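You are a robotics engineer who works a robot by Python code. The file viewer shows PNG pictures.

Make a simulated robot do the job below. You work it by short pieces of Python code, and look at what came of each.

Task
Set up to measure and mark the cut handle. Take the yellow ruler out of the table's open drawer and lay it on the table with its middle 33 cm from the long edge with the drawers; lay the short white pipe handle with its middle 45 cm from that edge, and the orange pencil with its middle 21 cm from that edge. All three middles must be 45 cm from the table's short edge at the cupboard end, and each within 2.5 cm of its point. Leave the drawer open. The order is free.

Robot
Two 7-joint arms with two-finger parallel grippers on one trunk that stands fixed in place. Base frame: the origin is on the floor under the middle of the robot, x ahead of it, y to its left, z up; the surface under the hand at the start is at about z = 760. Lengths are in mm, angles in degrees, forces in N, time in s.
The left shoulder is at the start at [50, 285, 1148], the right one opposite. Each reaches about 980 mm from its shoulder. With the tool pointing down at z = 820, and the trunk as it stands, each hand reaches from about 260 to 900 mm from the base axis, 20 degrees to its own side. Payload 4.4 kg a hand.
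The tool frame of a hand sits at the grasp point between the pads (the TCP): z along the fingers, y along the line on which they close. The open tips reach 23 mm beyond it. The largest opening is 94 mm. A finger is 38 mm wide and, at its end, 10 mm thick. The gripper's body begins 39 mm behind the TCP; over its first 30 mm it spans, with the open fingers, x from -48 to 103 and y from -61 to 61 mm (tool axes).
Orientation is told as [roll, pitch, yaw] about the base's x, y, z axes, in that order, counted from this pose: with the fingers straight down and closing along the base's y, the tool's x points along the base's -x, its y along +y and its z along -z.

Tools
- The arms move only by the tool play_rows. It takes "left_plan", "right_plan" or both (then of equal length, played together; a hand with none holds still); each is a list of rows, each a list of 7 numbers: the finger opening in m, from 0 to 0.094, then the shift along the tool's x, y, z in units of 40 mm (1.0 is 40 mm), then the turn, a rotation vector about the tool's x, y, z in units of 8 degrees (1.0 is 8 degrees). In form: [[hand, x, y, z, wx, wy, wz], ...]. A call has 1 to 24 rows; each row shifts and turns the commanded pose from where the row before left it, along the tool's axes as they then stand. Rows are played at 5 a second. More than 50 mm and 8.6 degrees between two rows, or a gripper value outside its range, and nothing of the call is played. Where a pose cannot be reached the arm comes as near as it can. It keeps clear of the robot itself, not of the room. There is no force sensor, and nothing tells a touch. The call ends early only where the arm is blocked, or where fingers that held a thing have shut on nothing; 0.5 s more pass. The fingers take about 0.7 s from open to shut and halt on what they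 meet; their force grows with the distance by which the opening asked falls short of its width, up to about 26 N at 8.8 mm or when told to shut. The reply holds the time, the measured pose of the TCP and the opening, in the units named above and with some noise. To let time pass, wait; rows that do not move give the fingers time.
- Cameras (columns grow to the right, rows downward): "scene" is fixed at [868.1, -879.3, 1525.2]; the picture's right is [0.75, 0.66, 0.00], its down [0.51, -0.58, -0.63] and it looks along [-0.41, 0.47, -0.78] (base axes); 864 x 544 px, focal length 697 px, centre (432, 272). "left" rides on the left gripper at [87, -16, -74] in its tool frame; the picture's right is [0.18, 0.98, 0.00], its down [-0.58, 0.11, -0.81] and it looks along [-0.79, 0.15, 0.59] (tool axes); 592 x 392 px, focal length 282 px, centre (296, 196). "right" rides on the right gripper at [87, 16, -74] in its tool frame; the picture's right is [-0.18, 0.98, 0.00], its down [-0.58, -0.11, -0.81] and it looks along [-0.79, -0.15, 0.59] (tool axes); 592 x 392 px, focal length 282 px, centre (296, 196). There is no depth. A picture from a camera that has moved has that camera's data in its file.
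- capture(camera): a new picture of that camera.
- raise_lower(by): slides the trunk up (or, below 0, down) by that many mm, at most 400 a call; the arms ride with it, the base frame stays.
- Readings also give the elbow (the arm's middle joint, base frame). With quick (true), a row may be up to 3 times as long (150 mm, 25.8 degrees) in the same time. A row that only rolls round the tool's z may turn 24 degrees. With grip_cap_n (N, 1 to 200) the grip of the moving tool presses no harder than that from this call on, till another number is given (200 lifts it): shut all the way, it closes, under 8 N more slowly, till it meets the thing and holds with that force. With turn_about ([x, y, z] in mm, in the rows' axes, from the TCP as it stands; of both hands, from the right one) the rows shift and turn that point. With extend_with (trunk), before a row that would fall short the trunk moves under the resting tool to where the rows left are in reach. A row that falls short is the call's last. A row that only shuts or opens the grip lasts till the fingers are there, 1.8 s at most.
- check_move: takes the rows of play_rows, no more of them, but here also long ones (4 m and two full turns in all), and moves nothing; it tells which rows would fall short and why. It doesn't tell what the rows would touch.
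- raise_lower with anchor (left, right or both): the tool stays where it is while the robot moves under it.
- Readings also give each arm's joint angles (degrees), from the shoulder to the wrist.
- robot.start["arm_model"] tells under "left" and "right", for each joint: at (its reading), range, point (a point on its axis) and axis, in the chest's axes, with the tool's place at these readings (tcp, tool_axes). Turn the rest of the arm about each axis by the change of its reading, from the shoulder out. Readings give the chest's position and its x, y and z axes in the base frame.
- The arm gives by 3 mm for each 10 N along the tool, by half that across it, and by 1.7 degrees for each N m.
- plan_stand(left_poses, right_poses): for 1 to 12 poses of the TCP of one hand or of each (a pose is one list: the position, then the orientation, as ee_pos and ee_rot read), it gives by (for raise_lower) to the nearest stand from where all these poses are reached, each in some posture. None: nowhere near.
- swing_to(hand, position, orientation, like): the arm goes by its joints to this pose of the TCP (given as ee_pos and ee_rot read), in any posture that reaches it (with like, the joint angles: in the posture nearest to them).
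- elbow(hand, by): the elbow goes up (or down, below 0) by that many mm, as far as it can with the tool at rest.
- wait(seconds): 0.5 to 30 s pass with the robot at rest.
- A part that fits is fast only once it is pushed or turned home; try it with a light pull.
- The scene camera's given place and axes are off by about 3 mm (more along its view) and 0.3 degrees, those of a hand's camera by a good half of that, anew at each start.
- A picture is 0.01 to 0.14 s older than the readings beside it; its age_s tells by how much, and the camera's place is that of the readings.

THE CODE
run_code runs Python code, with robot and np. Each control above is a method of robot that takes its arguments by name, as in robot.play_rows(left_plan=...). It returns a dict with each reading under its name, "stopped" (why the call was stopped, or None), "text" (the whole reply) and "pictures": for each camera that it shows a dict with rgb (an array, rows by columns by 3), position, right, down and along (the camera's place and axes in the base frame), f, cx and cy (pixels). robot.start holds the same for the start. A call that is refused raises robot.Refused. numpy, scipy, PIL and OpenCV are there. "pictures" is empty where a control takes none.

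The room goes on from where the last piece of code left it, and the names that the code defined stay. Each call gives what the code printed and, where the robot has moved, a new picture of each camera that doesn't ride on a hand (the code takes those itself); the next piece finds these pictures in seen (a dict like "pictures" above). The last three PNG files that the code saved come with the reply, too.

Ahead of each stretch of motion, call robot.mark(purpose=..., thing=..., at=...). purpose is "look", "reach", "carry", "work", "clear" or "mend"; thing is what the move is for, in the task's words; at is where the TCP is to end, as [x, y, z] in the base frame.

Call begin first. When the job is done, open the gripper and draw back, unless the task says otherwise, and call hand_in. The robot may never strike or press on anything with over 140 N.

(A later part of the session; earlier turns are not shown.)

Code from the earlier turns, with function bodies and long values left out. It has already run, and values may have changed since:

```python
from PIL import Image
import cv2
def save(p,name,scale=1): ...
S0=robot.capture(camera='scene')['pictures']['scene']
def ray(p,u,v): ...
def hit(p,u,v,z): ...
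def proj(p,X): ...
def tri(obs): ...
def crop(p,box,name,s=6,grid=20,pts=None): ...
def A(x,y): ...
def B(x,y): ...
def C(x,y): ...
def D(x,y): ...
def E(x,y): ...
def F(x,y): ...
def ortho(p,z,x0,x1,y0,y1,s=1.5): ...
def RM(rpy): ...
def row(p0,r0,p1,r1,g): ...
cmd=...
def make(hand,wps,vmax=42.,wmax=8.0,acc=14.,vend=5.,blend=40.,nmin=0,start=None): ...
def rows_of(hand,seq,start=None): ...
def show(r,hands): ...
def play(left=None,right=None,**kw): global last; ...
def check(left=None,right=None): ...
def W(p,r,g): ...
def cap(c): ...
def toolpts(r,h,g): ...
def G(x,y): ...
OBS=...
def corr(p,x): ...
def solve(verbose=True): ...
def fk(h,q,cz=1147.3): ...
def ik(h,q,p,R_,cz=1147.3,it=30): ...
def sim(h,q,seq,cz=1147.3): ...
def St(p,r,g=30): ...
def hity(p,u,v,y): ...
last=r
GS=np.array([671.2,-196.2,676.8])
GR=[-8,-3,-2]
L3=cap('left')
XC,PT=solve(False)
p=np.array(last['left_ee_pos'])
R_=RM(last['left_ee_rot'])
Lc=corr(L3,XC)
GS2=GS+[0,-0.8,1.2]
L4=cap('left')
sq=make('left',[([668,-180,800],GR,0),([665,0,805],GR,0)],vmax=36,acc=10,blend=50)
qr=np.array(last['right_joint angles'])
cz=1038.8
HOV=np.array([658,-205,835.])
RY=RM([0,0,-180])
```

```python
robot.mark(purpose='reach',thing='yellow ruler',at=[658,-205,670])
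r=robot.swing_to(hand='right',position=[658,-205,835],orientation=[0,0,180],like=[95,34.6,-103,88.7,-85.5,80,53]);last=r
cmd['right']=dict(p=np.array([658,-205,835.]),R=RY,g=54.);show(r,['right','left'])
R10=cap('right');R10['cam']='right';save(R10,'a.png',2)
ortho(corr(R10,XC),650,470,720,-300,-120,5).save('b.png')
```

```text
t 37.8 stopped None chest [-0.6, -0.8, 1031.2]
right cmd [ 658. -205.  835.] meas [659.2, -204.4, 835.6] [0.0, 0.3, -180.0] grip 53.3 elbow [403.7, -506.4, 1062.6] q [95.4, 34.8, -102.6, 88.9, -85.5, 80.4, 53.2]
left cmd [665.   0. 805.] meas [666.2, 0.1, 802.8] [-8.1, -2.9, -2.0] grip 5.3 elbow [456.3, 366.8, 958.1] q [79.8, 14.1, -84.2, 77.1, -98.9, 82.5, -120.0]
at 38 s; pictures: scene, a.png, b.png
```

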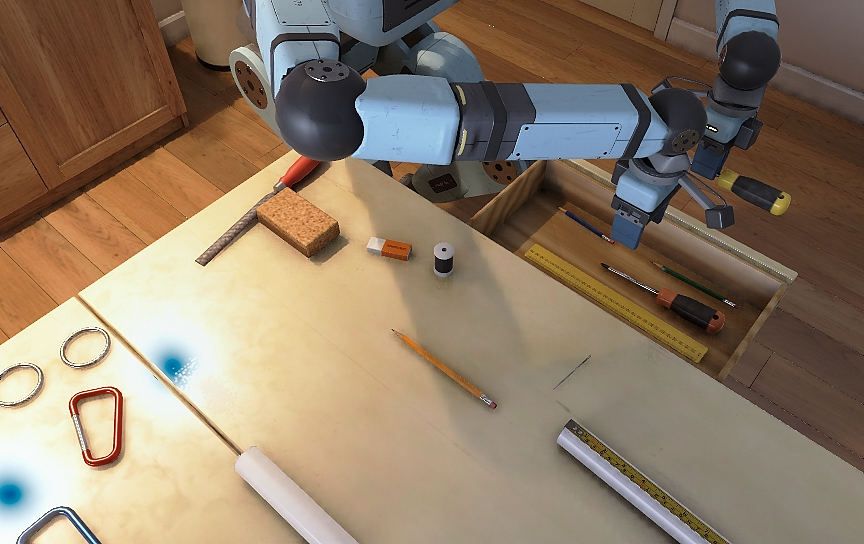

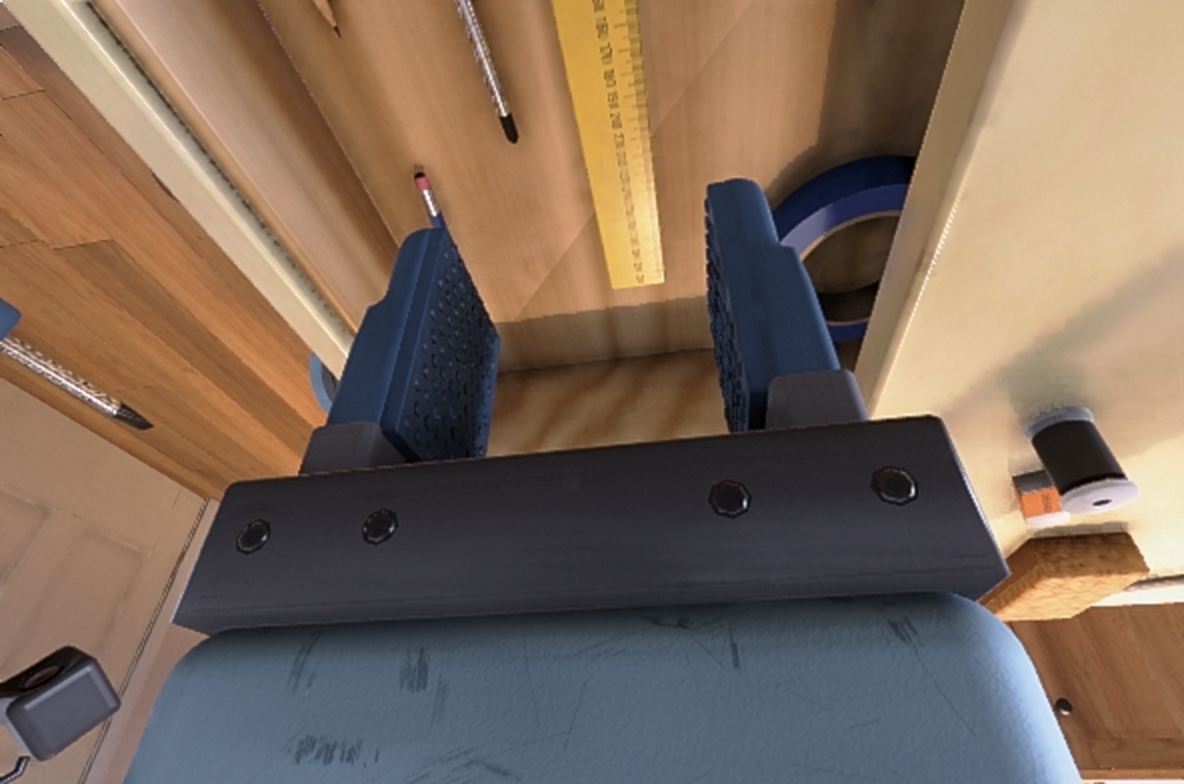

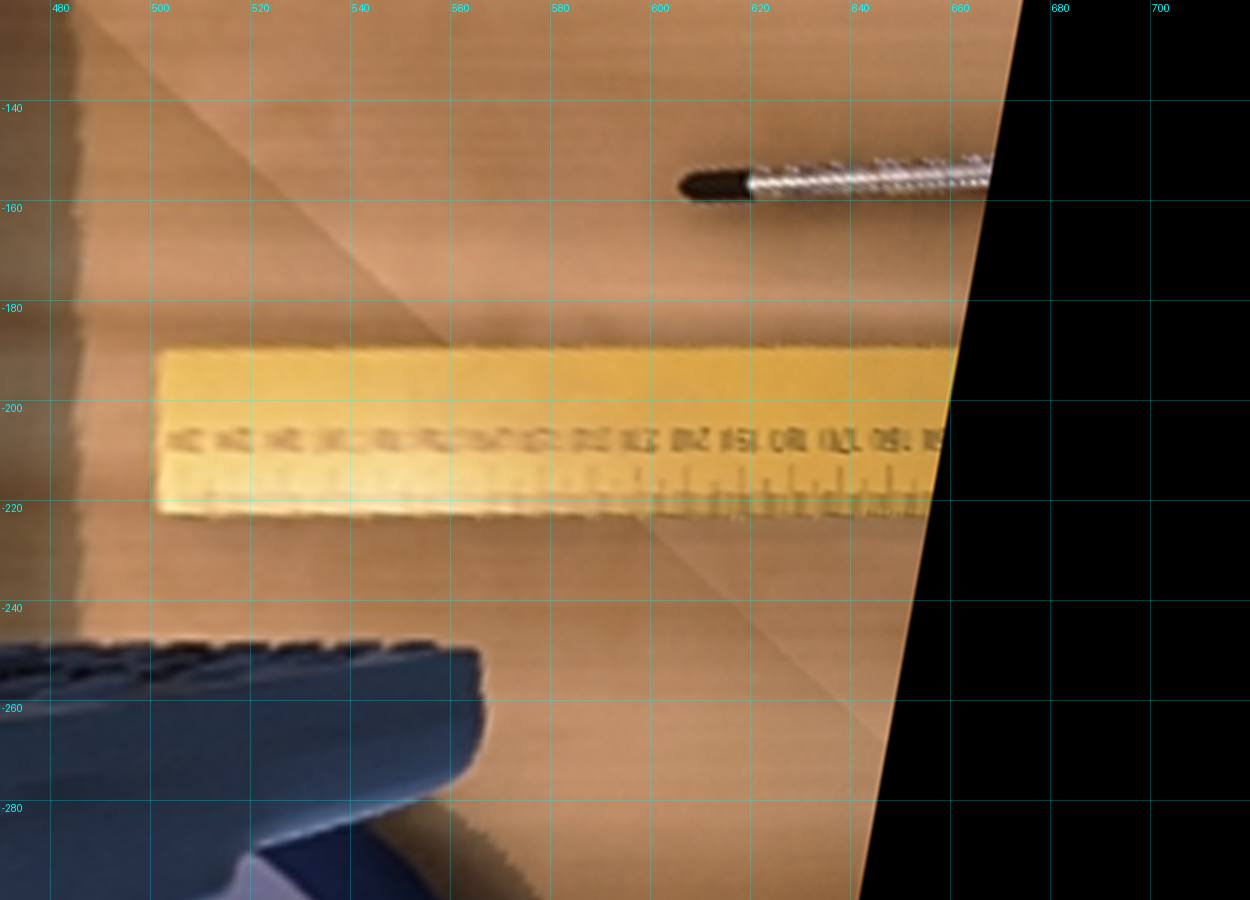

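```python
OBS['gtip'][0].append((R10,170.5,19));OBS['otip'][0].append((R10,257.5,71.5));OBS['rc1'][0].append((R10,332.3,141.2));OBS['rc2'][0].append((R10,306.5,144.7));OBS['bend'][0].append((R10,209.5,87));OBS['spool'][0].append((R10,551.3,251.3))
XC,PT=solve(False)
for n in('gtip','bend','otip','rc1','rc2','rc3'):print(n,PT[n])
Sc=corr(S0,XC);print(hit(Sc,*A(1252,948)[1:],650.5))
sq=make('right',[([657.7,-205.8,720],[0,0,-180],48),([657.7,-205.8,669.8],[0,0,-180],48)],vmax=34,acc=8);print(len(sq),check(right=sq),[round(s[0][2],1) for s in sq])
play(right=sq)
R11=cap('right');R11['cam']='right';save(R11,'a.png',2);crop(R11,(180,60,400,200),'b.png',6);crop(cap('scene'),(520,220,740,380),'c.png',6)
```

```text
gtip [664.1 -99.  651.4]
bend [ 599.  -104.9  651.8]
otip [ 606.2 -157.3  651.5]
rc1 [ 502.  -222.4  650.5]
rc2 [ 502.4 -190.   650.9]
rc3 [ 812.9 -221.9  650.5]
[ 812.5 -188.1  650.5]
11 every row is in reach [np.float64(830.5), np.float64(819.3), np.float64(801.3), np.float64(776.4), np.float64(749.0), np.float64(725.6), np.float64(706.2), np.float64(691.0), np.float64(679.8), np.float64(672.8), np.float64(669.8)]
t 40.2 stopped None chest [-0.7, -0.7, 1032.2]
right cmd [ 657.7 -205.8  669.8] meas [657.0, -205.2, 671.0] [0.0, 0.1, -180.0] grip 47.2 elbow [413.1, -484.8, 978.7] q [83.1, 31.4, -107.5, 82.3, -93.3, 68.3, 52.3]
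at 40 s; pictures: scene, a.png, b.png, c.png
```

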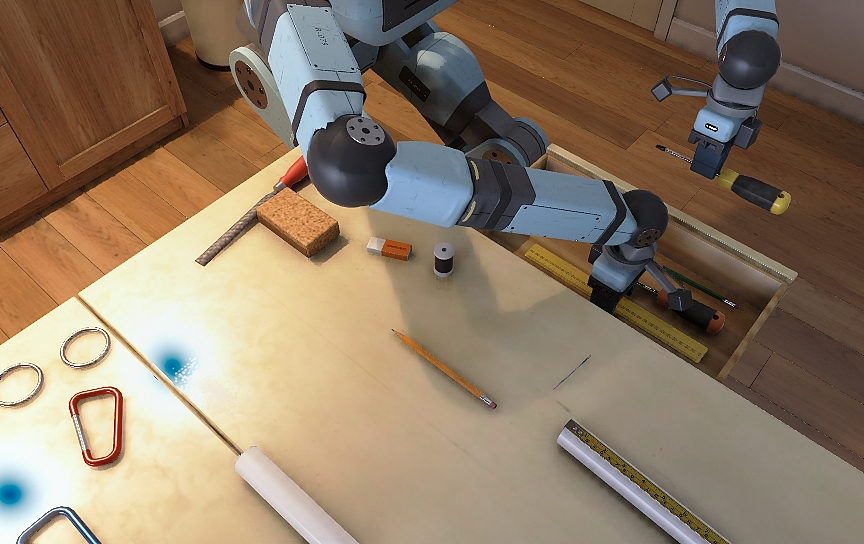

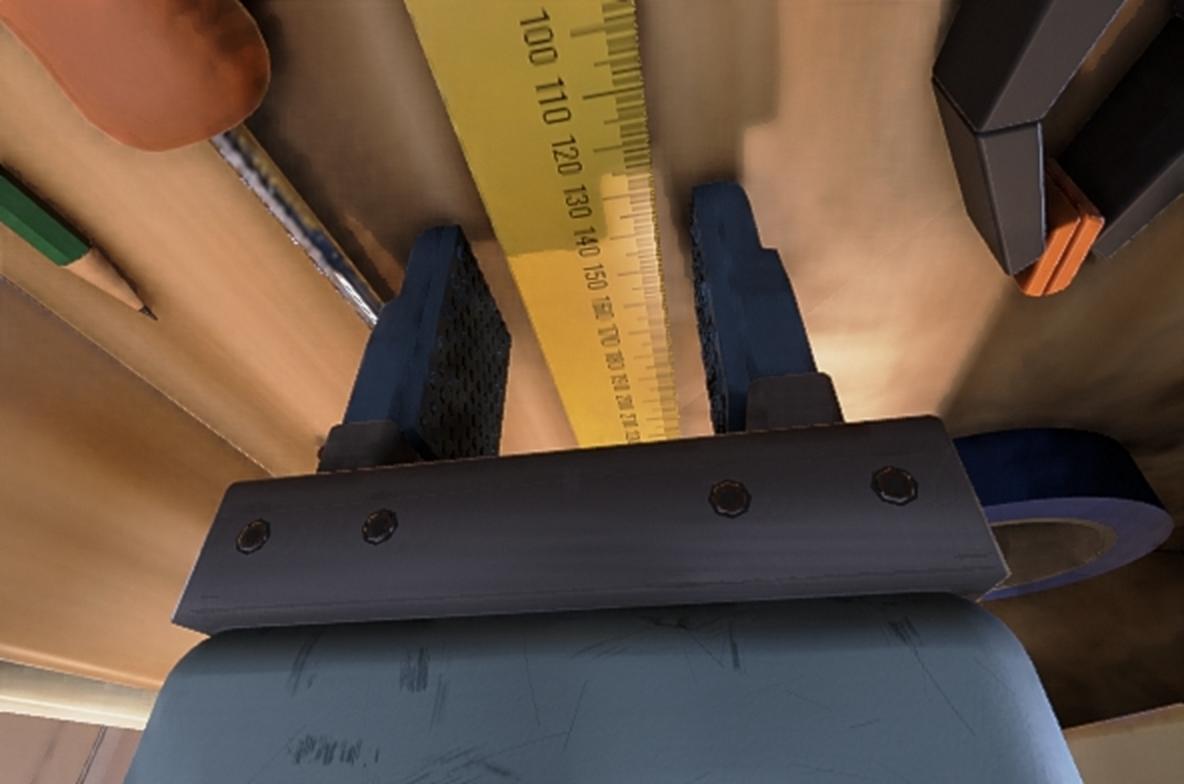

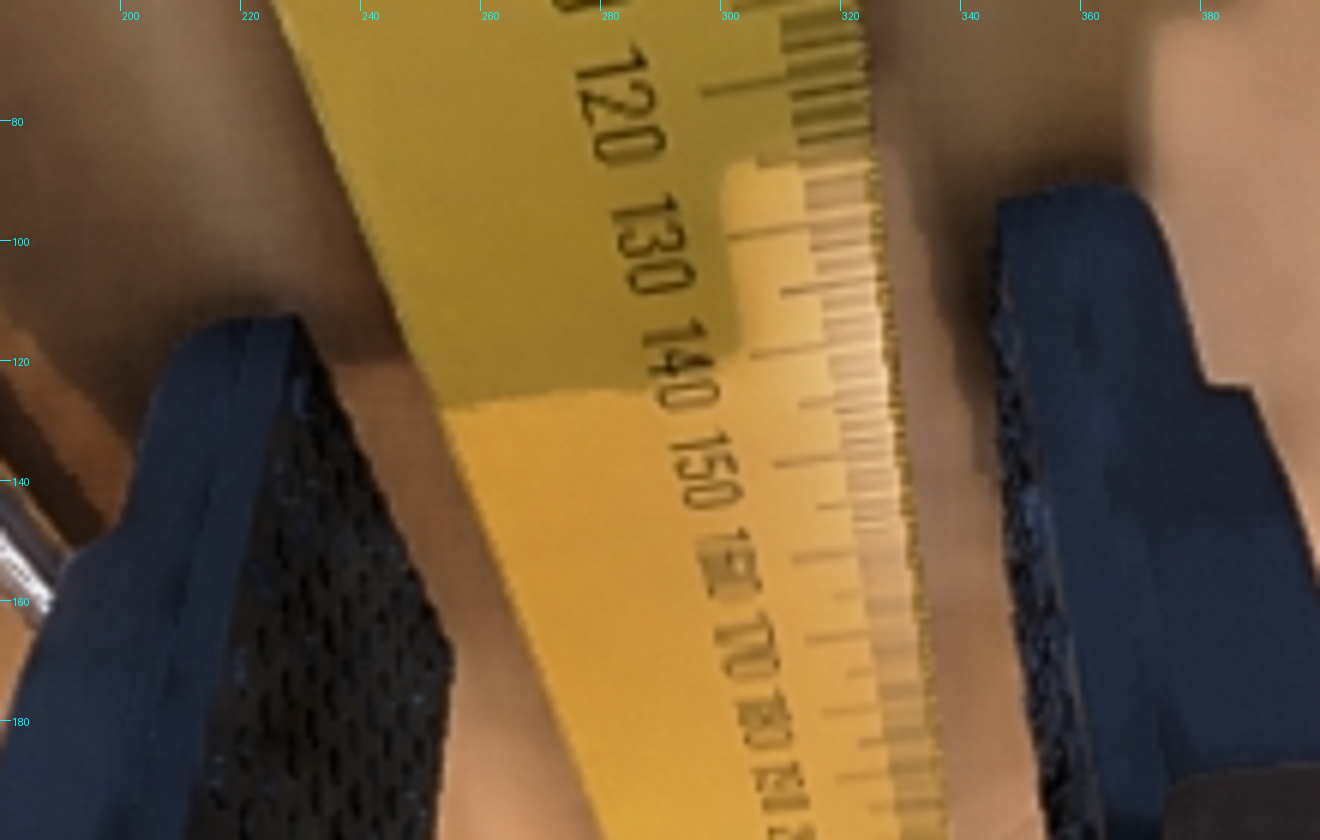

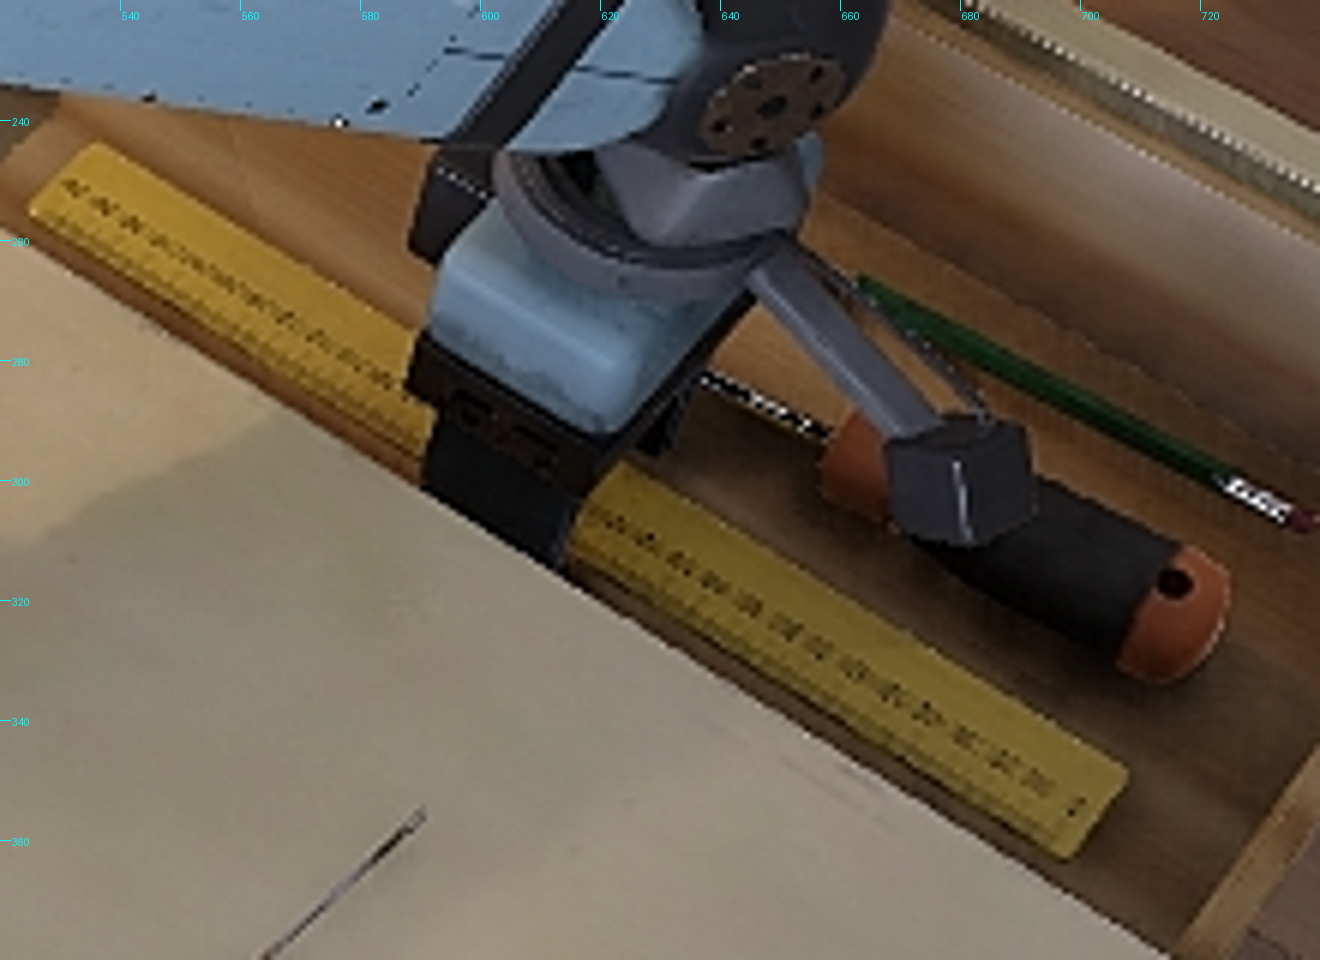

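```python
play(right=[W([657.7,-206,667.8],[0,0,-180],48)])
R12=cap('right');R12['cam']='right';crop(R12,(180,60,400,200),'b.png',6)
a=cv2.cvtColor(R11['rgb'],cv2.COLOR_RGB2GRAY)[70:200,270:330].astype('f4');b=cv2.cvtColor(R12['rgb'],cv2.COLOR_RGB2GRAY)[70:200,270:330].astype('f4')
print(cv2.phaseCorrelate(a,b,cv2.createHanningWindow((60,130),cv2.CV_32F)))
```

```text
t 40.7 stopped None chest [-0.9, -0.6, 1032.2]
right cmd [ 657.7 -206.   667.8] meas [657.0, -205.2, 671.0] [0.0, 0.1, -179.9] grip 47.2 elbow [413.1, -484.8, 978.7] q [83.1, 31.4, -107.5, 82.2, -93.3, 68.3, 52.3]
((0.013578520372441005, 0.5131451669581679), 1.00232937965864)
at 41 s; pictures: scene, b.png
```

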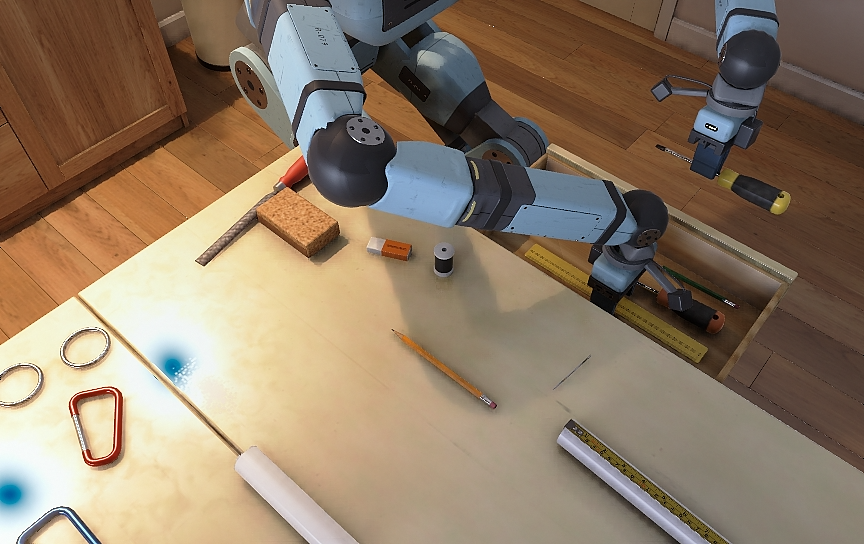

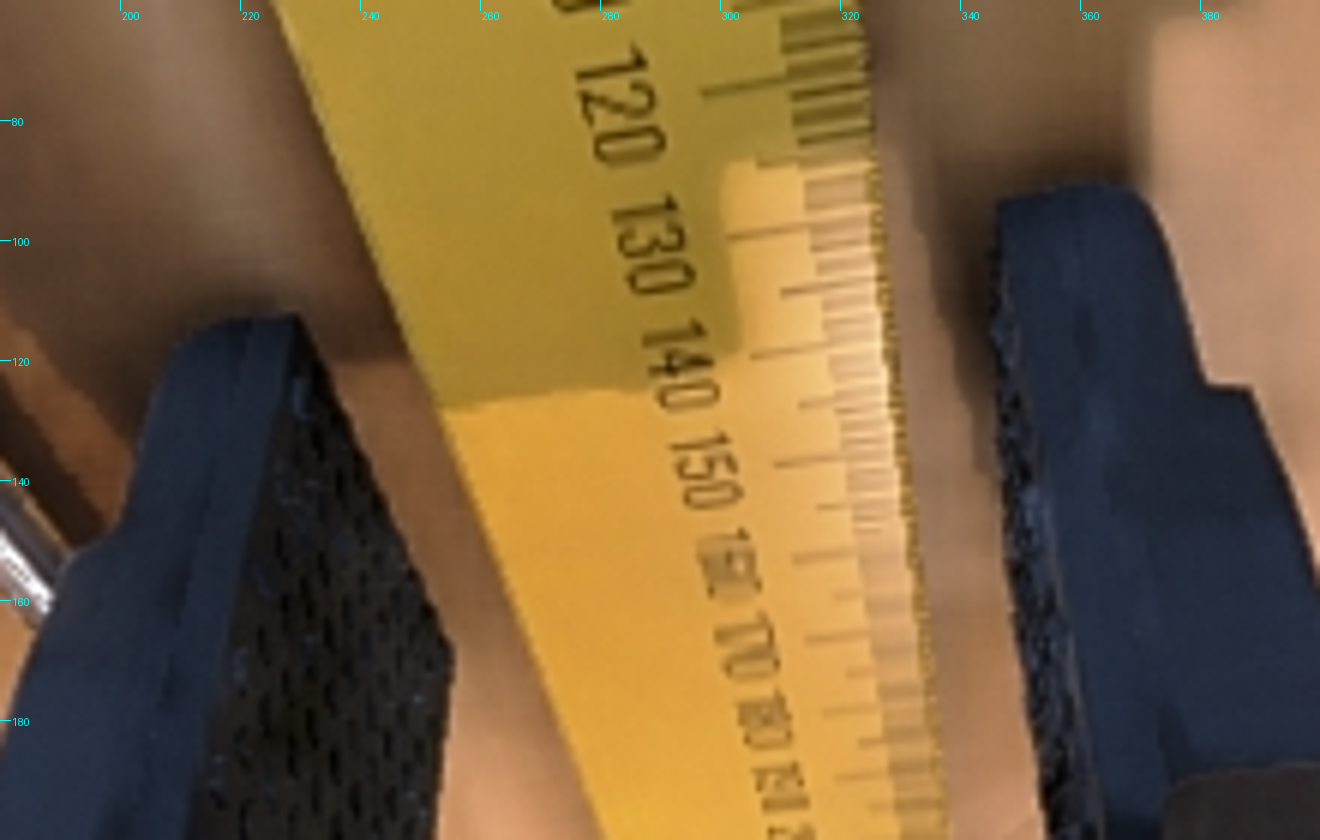

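```python
play(right=[W([657.7,-206,668.6],[0,0,-180],0)],grip_cap_n=22)
R13=cap('right');R13['cam']='right';save(R13,'a.png',2);crop(R13,(180,60,400,200),'b.png',6)
```

```text
t 41.7 stopped None chest [-0.7, -0.6, 1032.1]
right cmd [ 657.7 -206.   668.6] meas [656.9, -205.3, 671.0] [0.0, 0.0, -179.9] grip 33.0 elbow [414.6, -488.7, 981.3] q [83.1, 31.5, -107.4, 82.3, -93.3, 68.4, 52.3]
at 42 s; pictures: scene, a.png, b.png
```

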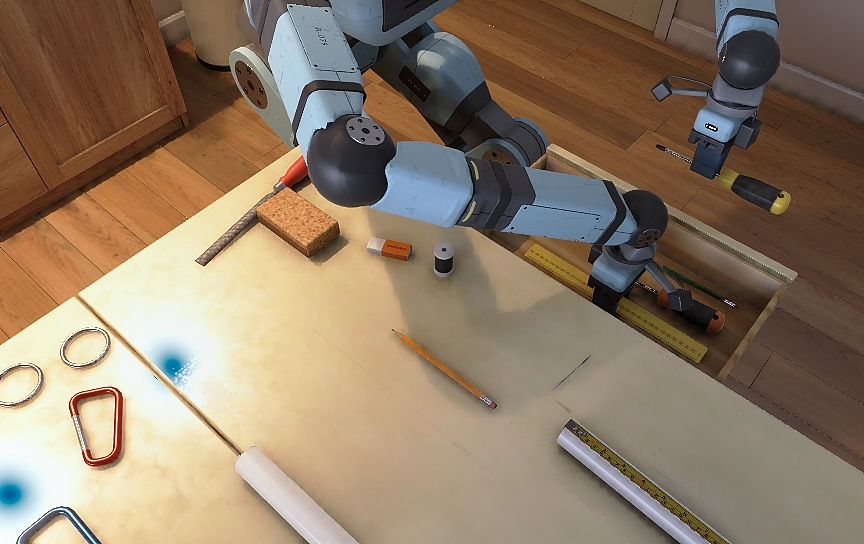

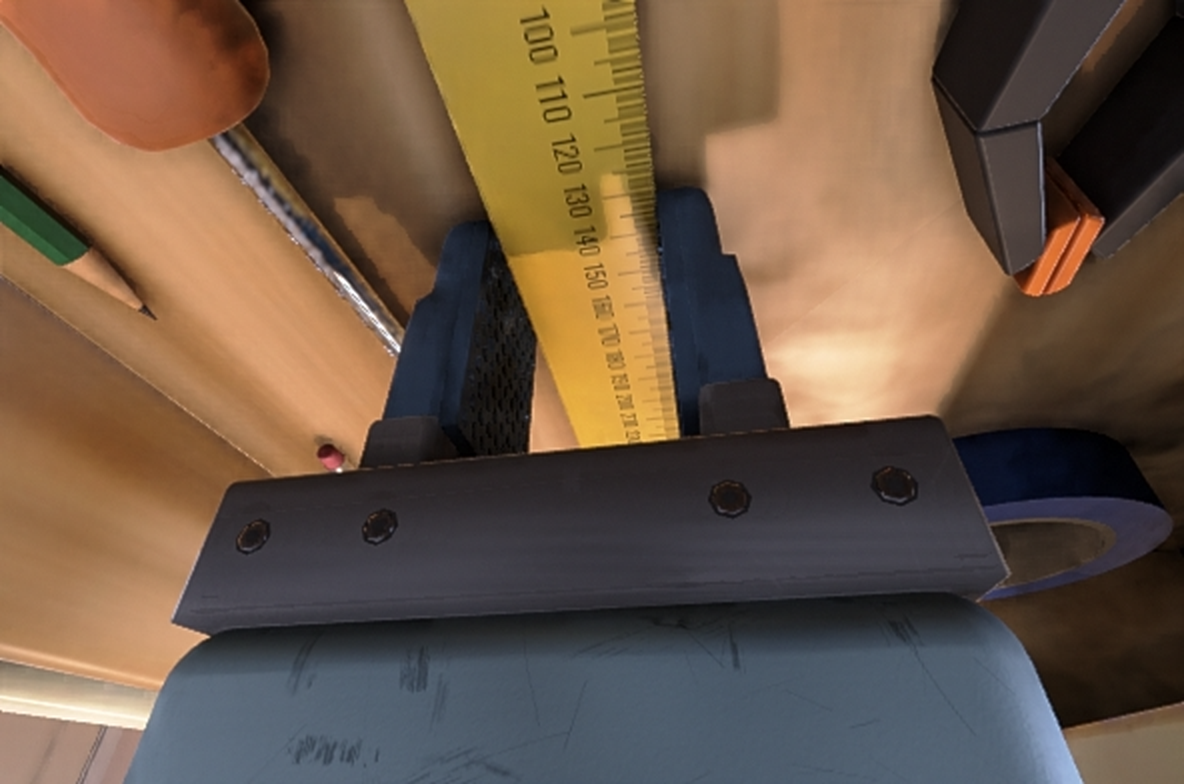

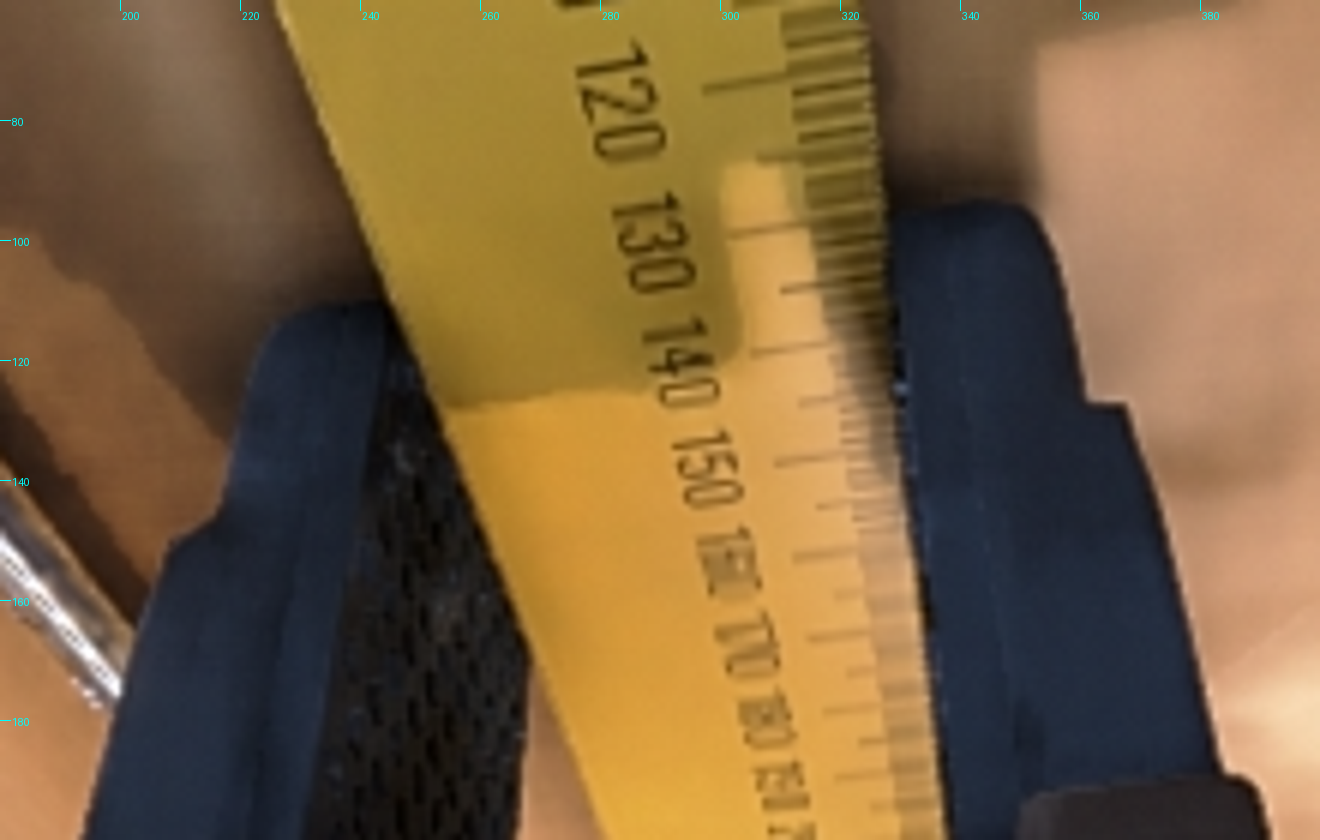

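```python
robot.mark(purpose='carry',thing='yellow ruler',at=[580.5,-643.5,782])
play(right=make('right',[([657.5,-205.5,708],[0,0,-180],0)],vmax=25,acc=10))
R14=cap('right');save(R14,'a.png',2)
def ymask(p):
    h=cv2.cvtColor(p['rgb'],cv2.COLOR_RGB2HSV);return (h[:215,180:360,0]>=19)&(h[:215,180:360,0]<=32)&(h[:215,180:360,1]>130)
m0,m1=ymask(R13),ymask(R14);iou=(m0&m1).sum()/(m0|m1).sum();print('iou',iou)
if last['right_grip_width']>30 and iou>0.75:
    sq=make('right',[([655,-206,862],[0,0,-180],0),([581,-640,862],[0,0,-180],0),([580.5,-643.5,781.8],[0,0,-180],0)],vmax=42,acc=10,blend=55)
    print(len(sq),check(right=sq))
    play(right=sq)
    R15=cap('right');R15['cam']='right';save(R15,'b.png',2)
```

```text
t 43.1 stopped None chest [-0.3, -0.8, 1032.1]
right cmd [ 657.5 -205.5  708. ] meas [658.0, -205.1, 708.0] [0.0, 0.0, -179.9] grip 33.1 elbow [411.3, -491.3, 997.8] q [85.7, 32.7, -106.2, 84.7, -92.0, 71.3, 52.9]
iou 0.9227930938457254
21 every row is in reach
t 47.7 stopped None chest [-0.6, 0.7, 1037.5]
right cmd [ 580.5 -643.5  781.8] meas [580.4, -643.9, 783.1] [0.0, 0.0, -179.9] grip 33.1 elbow [192.6, -677.8, 1036.9] q [91.7, 72.9, -105.3, 81.5, -87.4, 76.6, 8.2]
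at 48 s; pictures: scene, a.png, b.png
```

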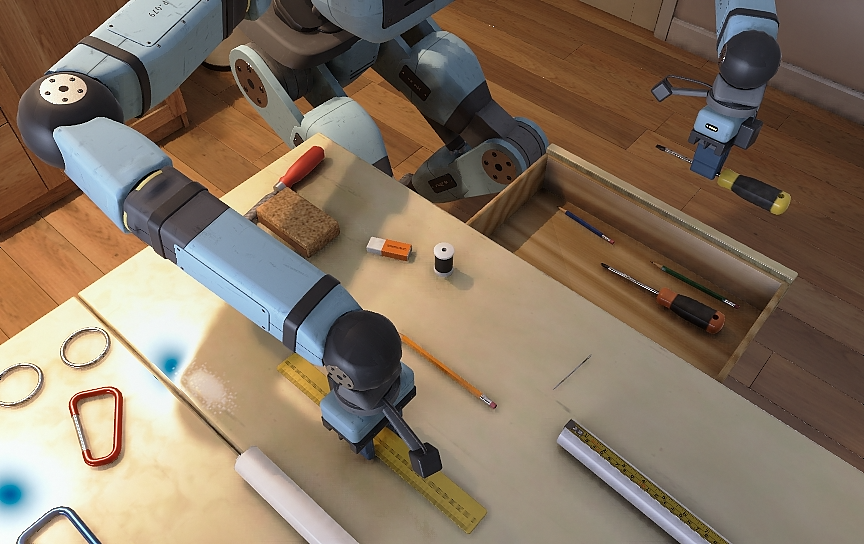

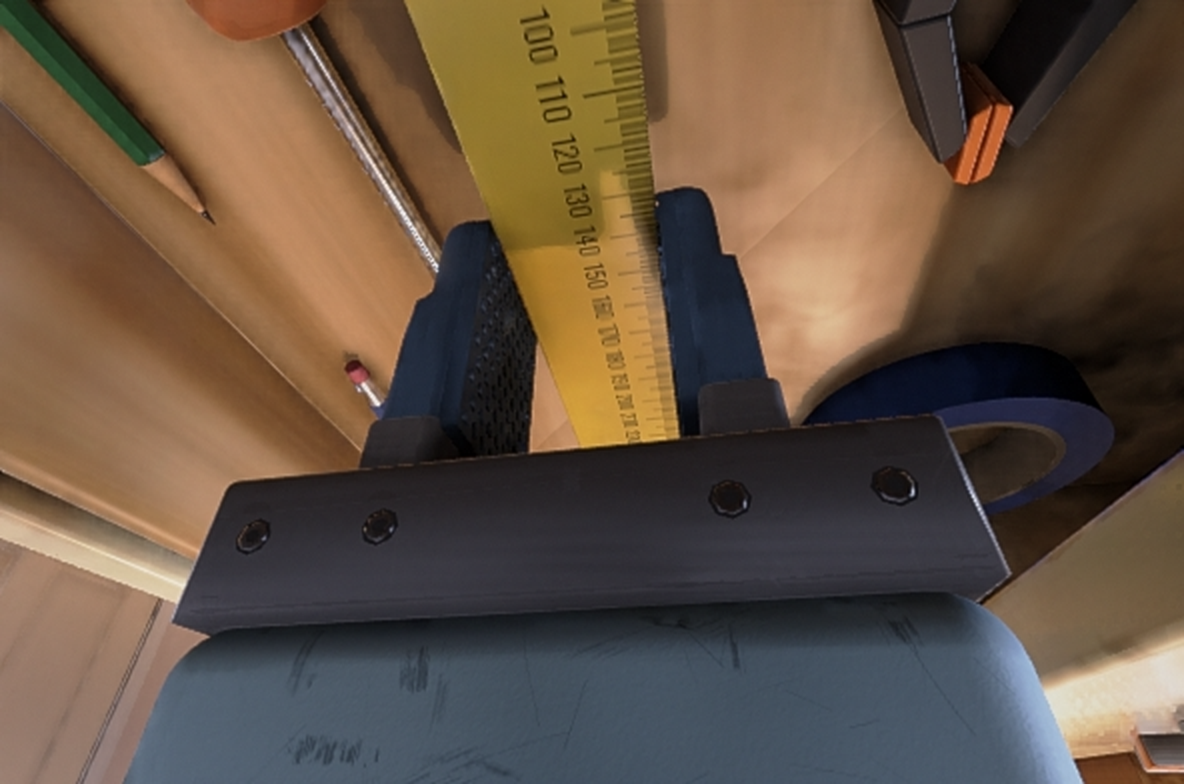

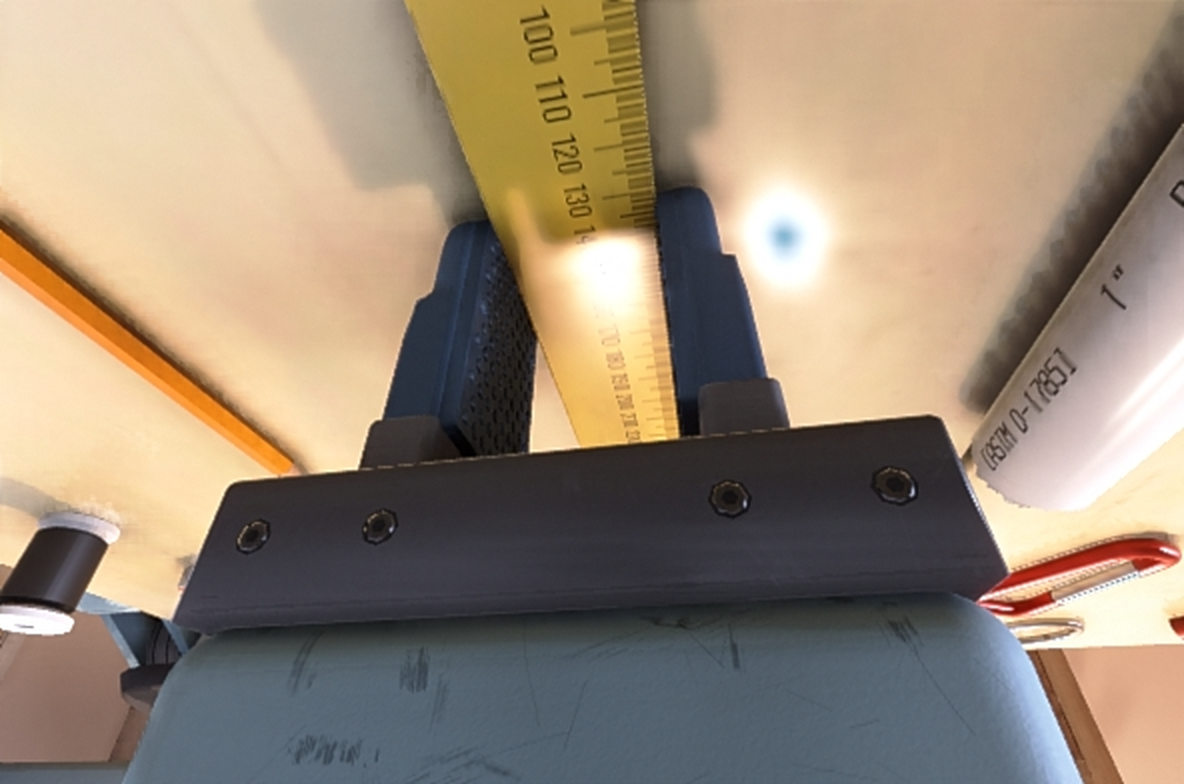

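```python
robot.mark(purpose='clear',thing='yellow ruler',at=[480,-600,940])
play(right=[W([580.5,-643.5,782.6],[0,0,-180],52)])
sq=make('right',[([580.5,-643.5,850],[0,0,-180],60),([480,-600,940],[0,0,-180],94)],blend=35);print(len(sq),check(right=sq))
play(right=sq)
PS=np.array([671.2,-198,675.6])
robot.mark(purpose='carry',thing='yellow screwdriver back to its place in the drawer',at=PS.tolist())
sq=make('left',[([668,-190,800],GR,0),(PS,GR,0)],vmax=38,acc=9,blend=50);print(len(sq),check(left=sq))
play(left=sq)
L6=cap('left');L6['cam']='left';save(L6,'a.png',2);crop(cap('scene'),(540,220,740,370),'b.png',7)
```

```text
t 48.3 stopped None chest [-0.4, 0.6, 1037.4]
right cmd [ 580.5 -643.5  782.6] meas [580.9, -643.4, 783.1] [0.0, 0.0, -179.9] grip 51.9 elbow [191.9, -680.2, 1036.9] q [91.7, 72.8, -105.3, 81.5, -87.4, 76.6, 8.2]
9 every row is in reach
t 50.4 stopped None chest [-0.4, 0.6, 1037.1]
right cmd [ 480. -600.  940.] meas [480.1, -600.3, 940.4] [0.0, -0.1, -179.9] grip 93.0 elbow [96.0, -705.0, 1047.4] q [105.8, 86.1, -97.7, 103.8, -87.0, 97.7, 17.8]
14 every row is in reach
t 53.4 stopped None chest [-0.6, 0.5, 1037.1]
left cmd [ 671.2 -198.   675.6] meas [670.7, -196.7, 674.4] [-7.9, -2.9, -2.1] grip 5.3 elbow [422.1, 138.0, 917.2] q [71.8, -18.1, -90.1, 35.7, -102.2, 71.1, -127.8]
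at 53 s; pictures: scene, a.png, b.png
```

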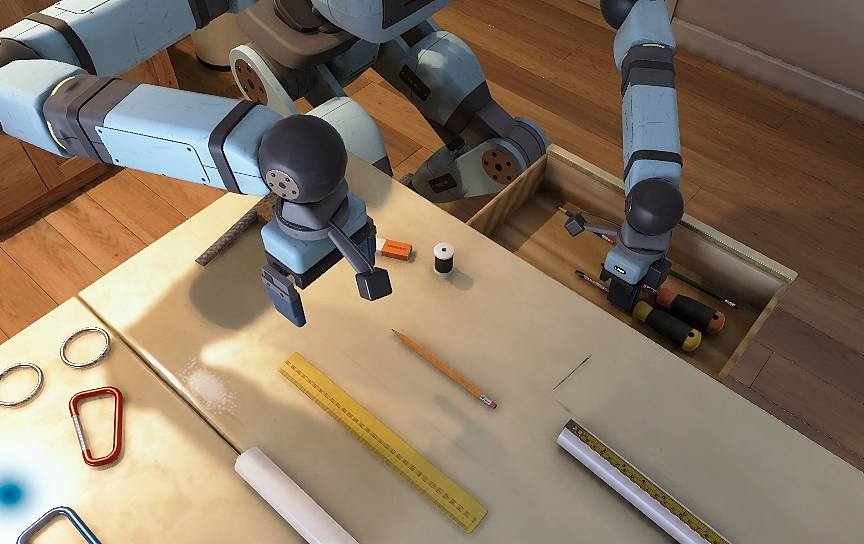

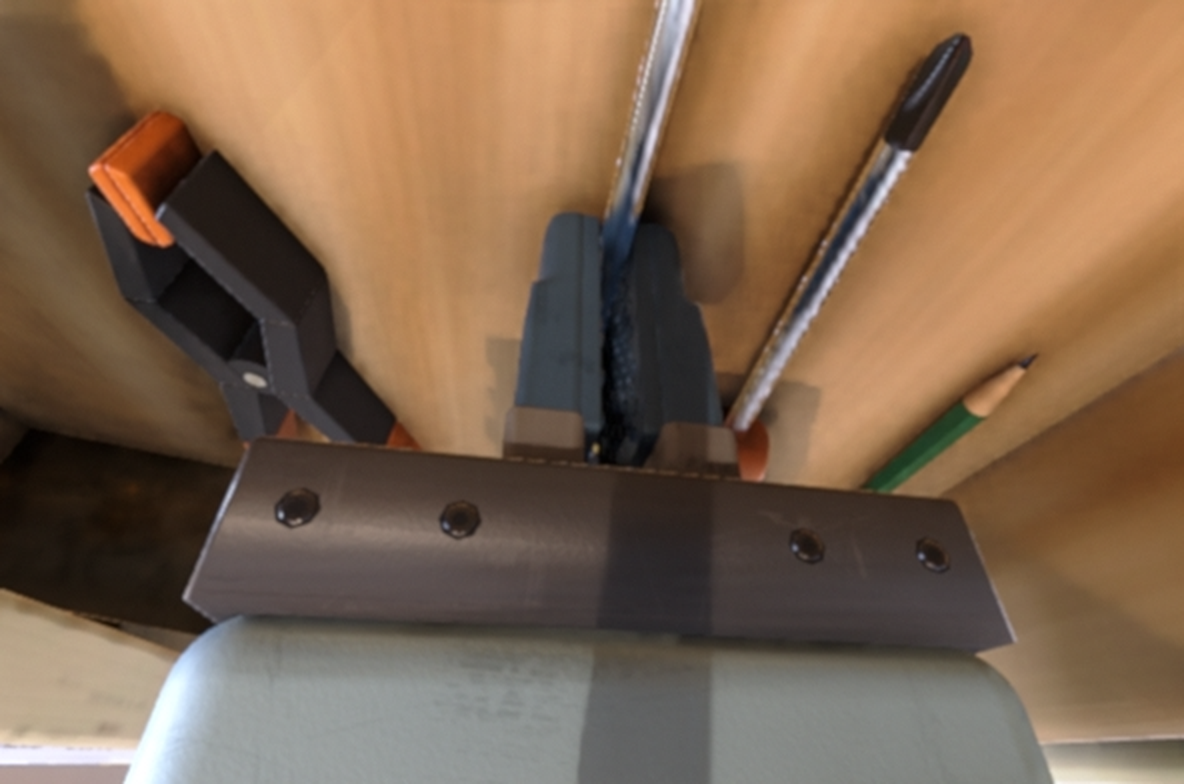

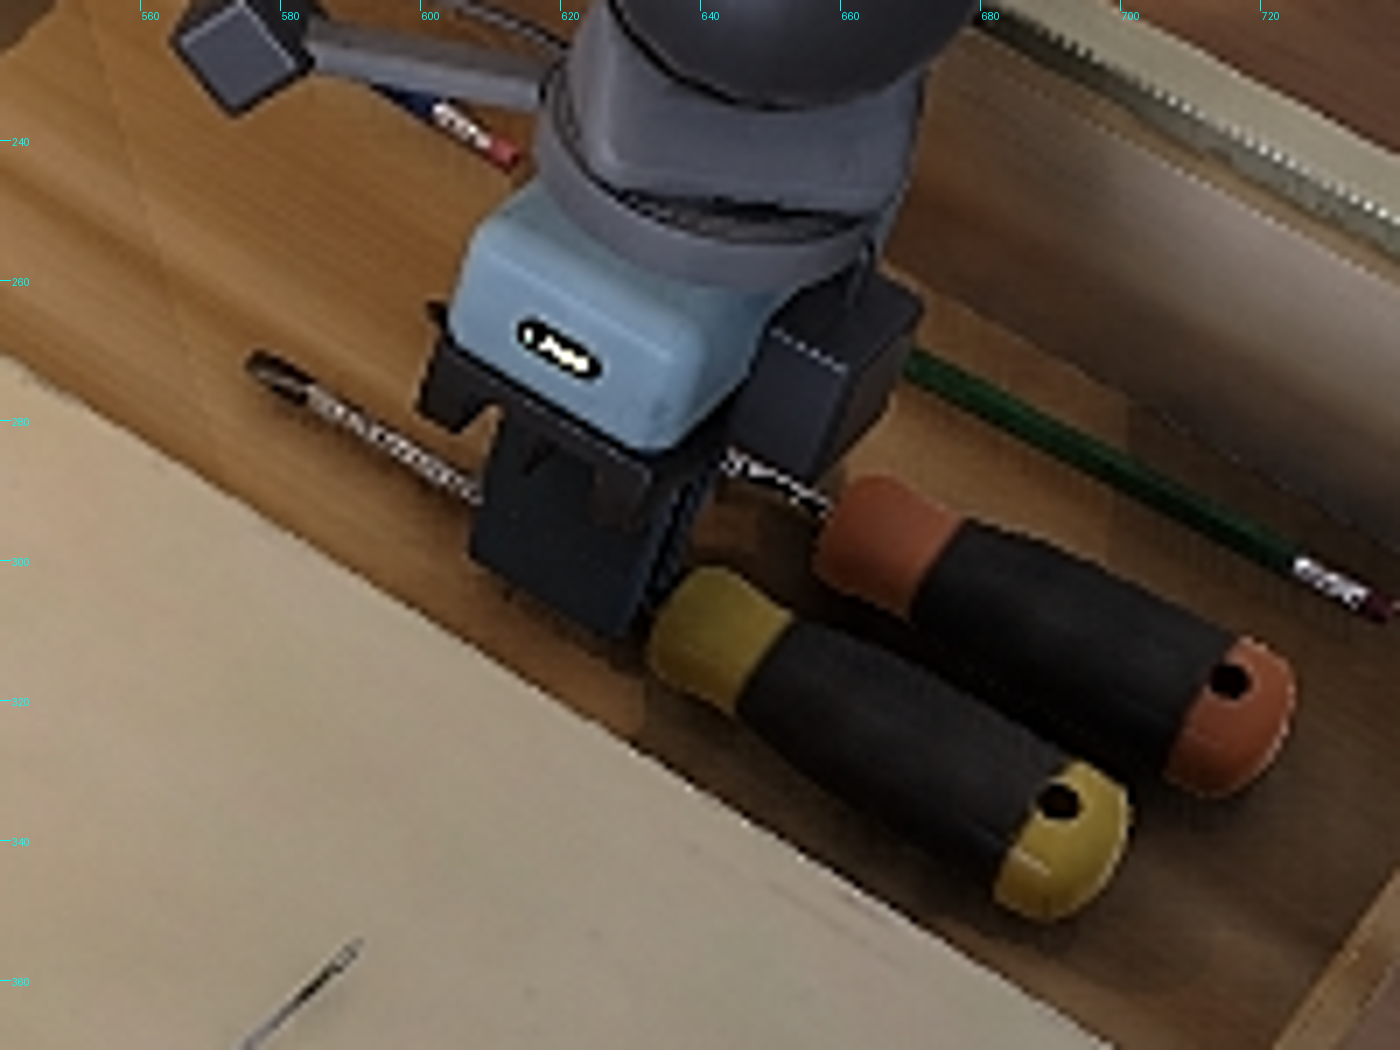

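```python
robot.mark(purpose='clear',thing='yellow screwdriver',at=[610,-90,900])
play(left=[W(PS,GR,18)])
sq=make('left',[(PS-RM(GR)[:,2]*70,GR,22),([610,-90,900],[0,0,0],94)],blend=35);print(len(sq),check(left=sq))
play(left=sq)
SF=cap('scene');SF['cam']='scene';Sc=corr(SF,XC)
ortho(Sc,762,100,900,-850,-280,1.8).save('a.png')
crop(SF,(500,190,760,390),'b.png',6)
Image.fromarray(cv2.addWeighted(S0['rgb'],0.5,SF['rgb'],0.5,0)).resize((1728,1088)).save('c.png')
ru=np.mean([hit(Sc,u,v,763) for u,v in((277,369),(295.5,351.5),(487.5,511.5),(468,533.5))],0)
pe=(hit(Sc,391,329.5,763.6)+hit(Sc,496,407.5,763.6))/2
pi=hit(Sc,246.5,459,776.7)+[83.5,0,0]
for n,p in(('ruler',ru),('pipe',pi),('pencil',pe)):print(n,p,'from short',round(p[0]-131),'from long',round(-313.5-p[1]))
print('corner',hit(Sc,*E(1293,61)[1:],760),hit(Sc,*E(91,869)[1:],760),hit(Sc,*F(1228,1120)[1:],760))
```

```text
t 54.2 stopped None chest [-0.5, 0.6, 1037.1]
left cmd [ 671.2 -198.   675.6] meas [670.7, -196.7, 674.4] [-7.9, -2.9, -2.1] grip 18.4 elbow [422.1, 138.0, 917.2] q [71.8, -18.1, -90.1, 35.6, -102.2, 71.1, -127.8]
10 every row is in reach
t 56.6 stopped None chest [-0.6, 0.7, 1038.0]
left cmd [610. -90. 900.] meas [610.2, -89.3, 900.4] [-0.3, 0.1, -0.2] grip 91.8 elbow [470.9, 280.8, 1022.0] q [87.4, 2.4, -83.1, 74.9, -94.1, 95.7, -108.0]
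ruler [ 581.4 -645.4  763. ] from short 450 from long 332
pipe [ 582.2 -765.   776.7] from short 451 from long 452
pencil [ 580.5 -524.4  763.6] from short 450 from long 211
corner [ 132.9 -314.8  760. ] [ 134.1 -760.1  760. ] [ 889.6 -312.8  760. ]
at 57 s; pictures: scene, a.png, b.png, c.png
```

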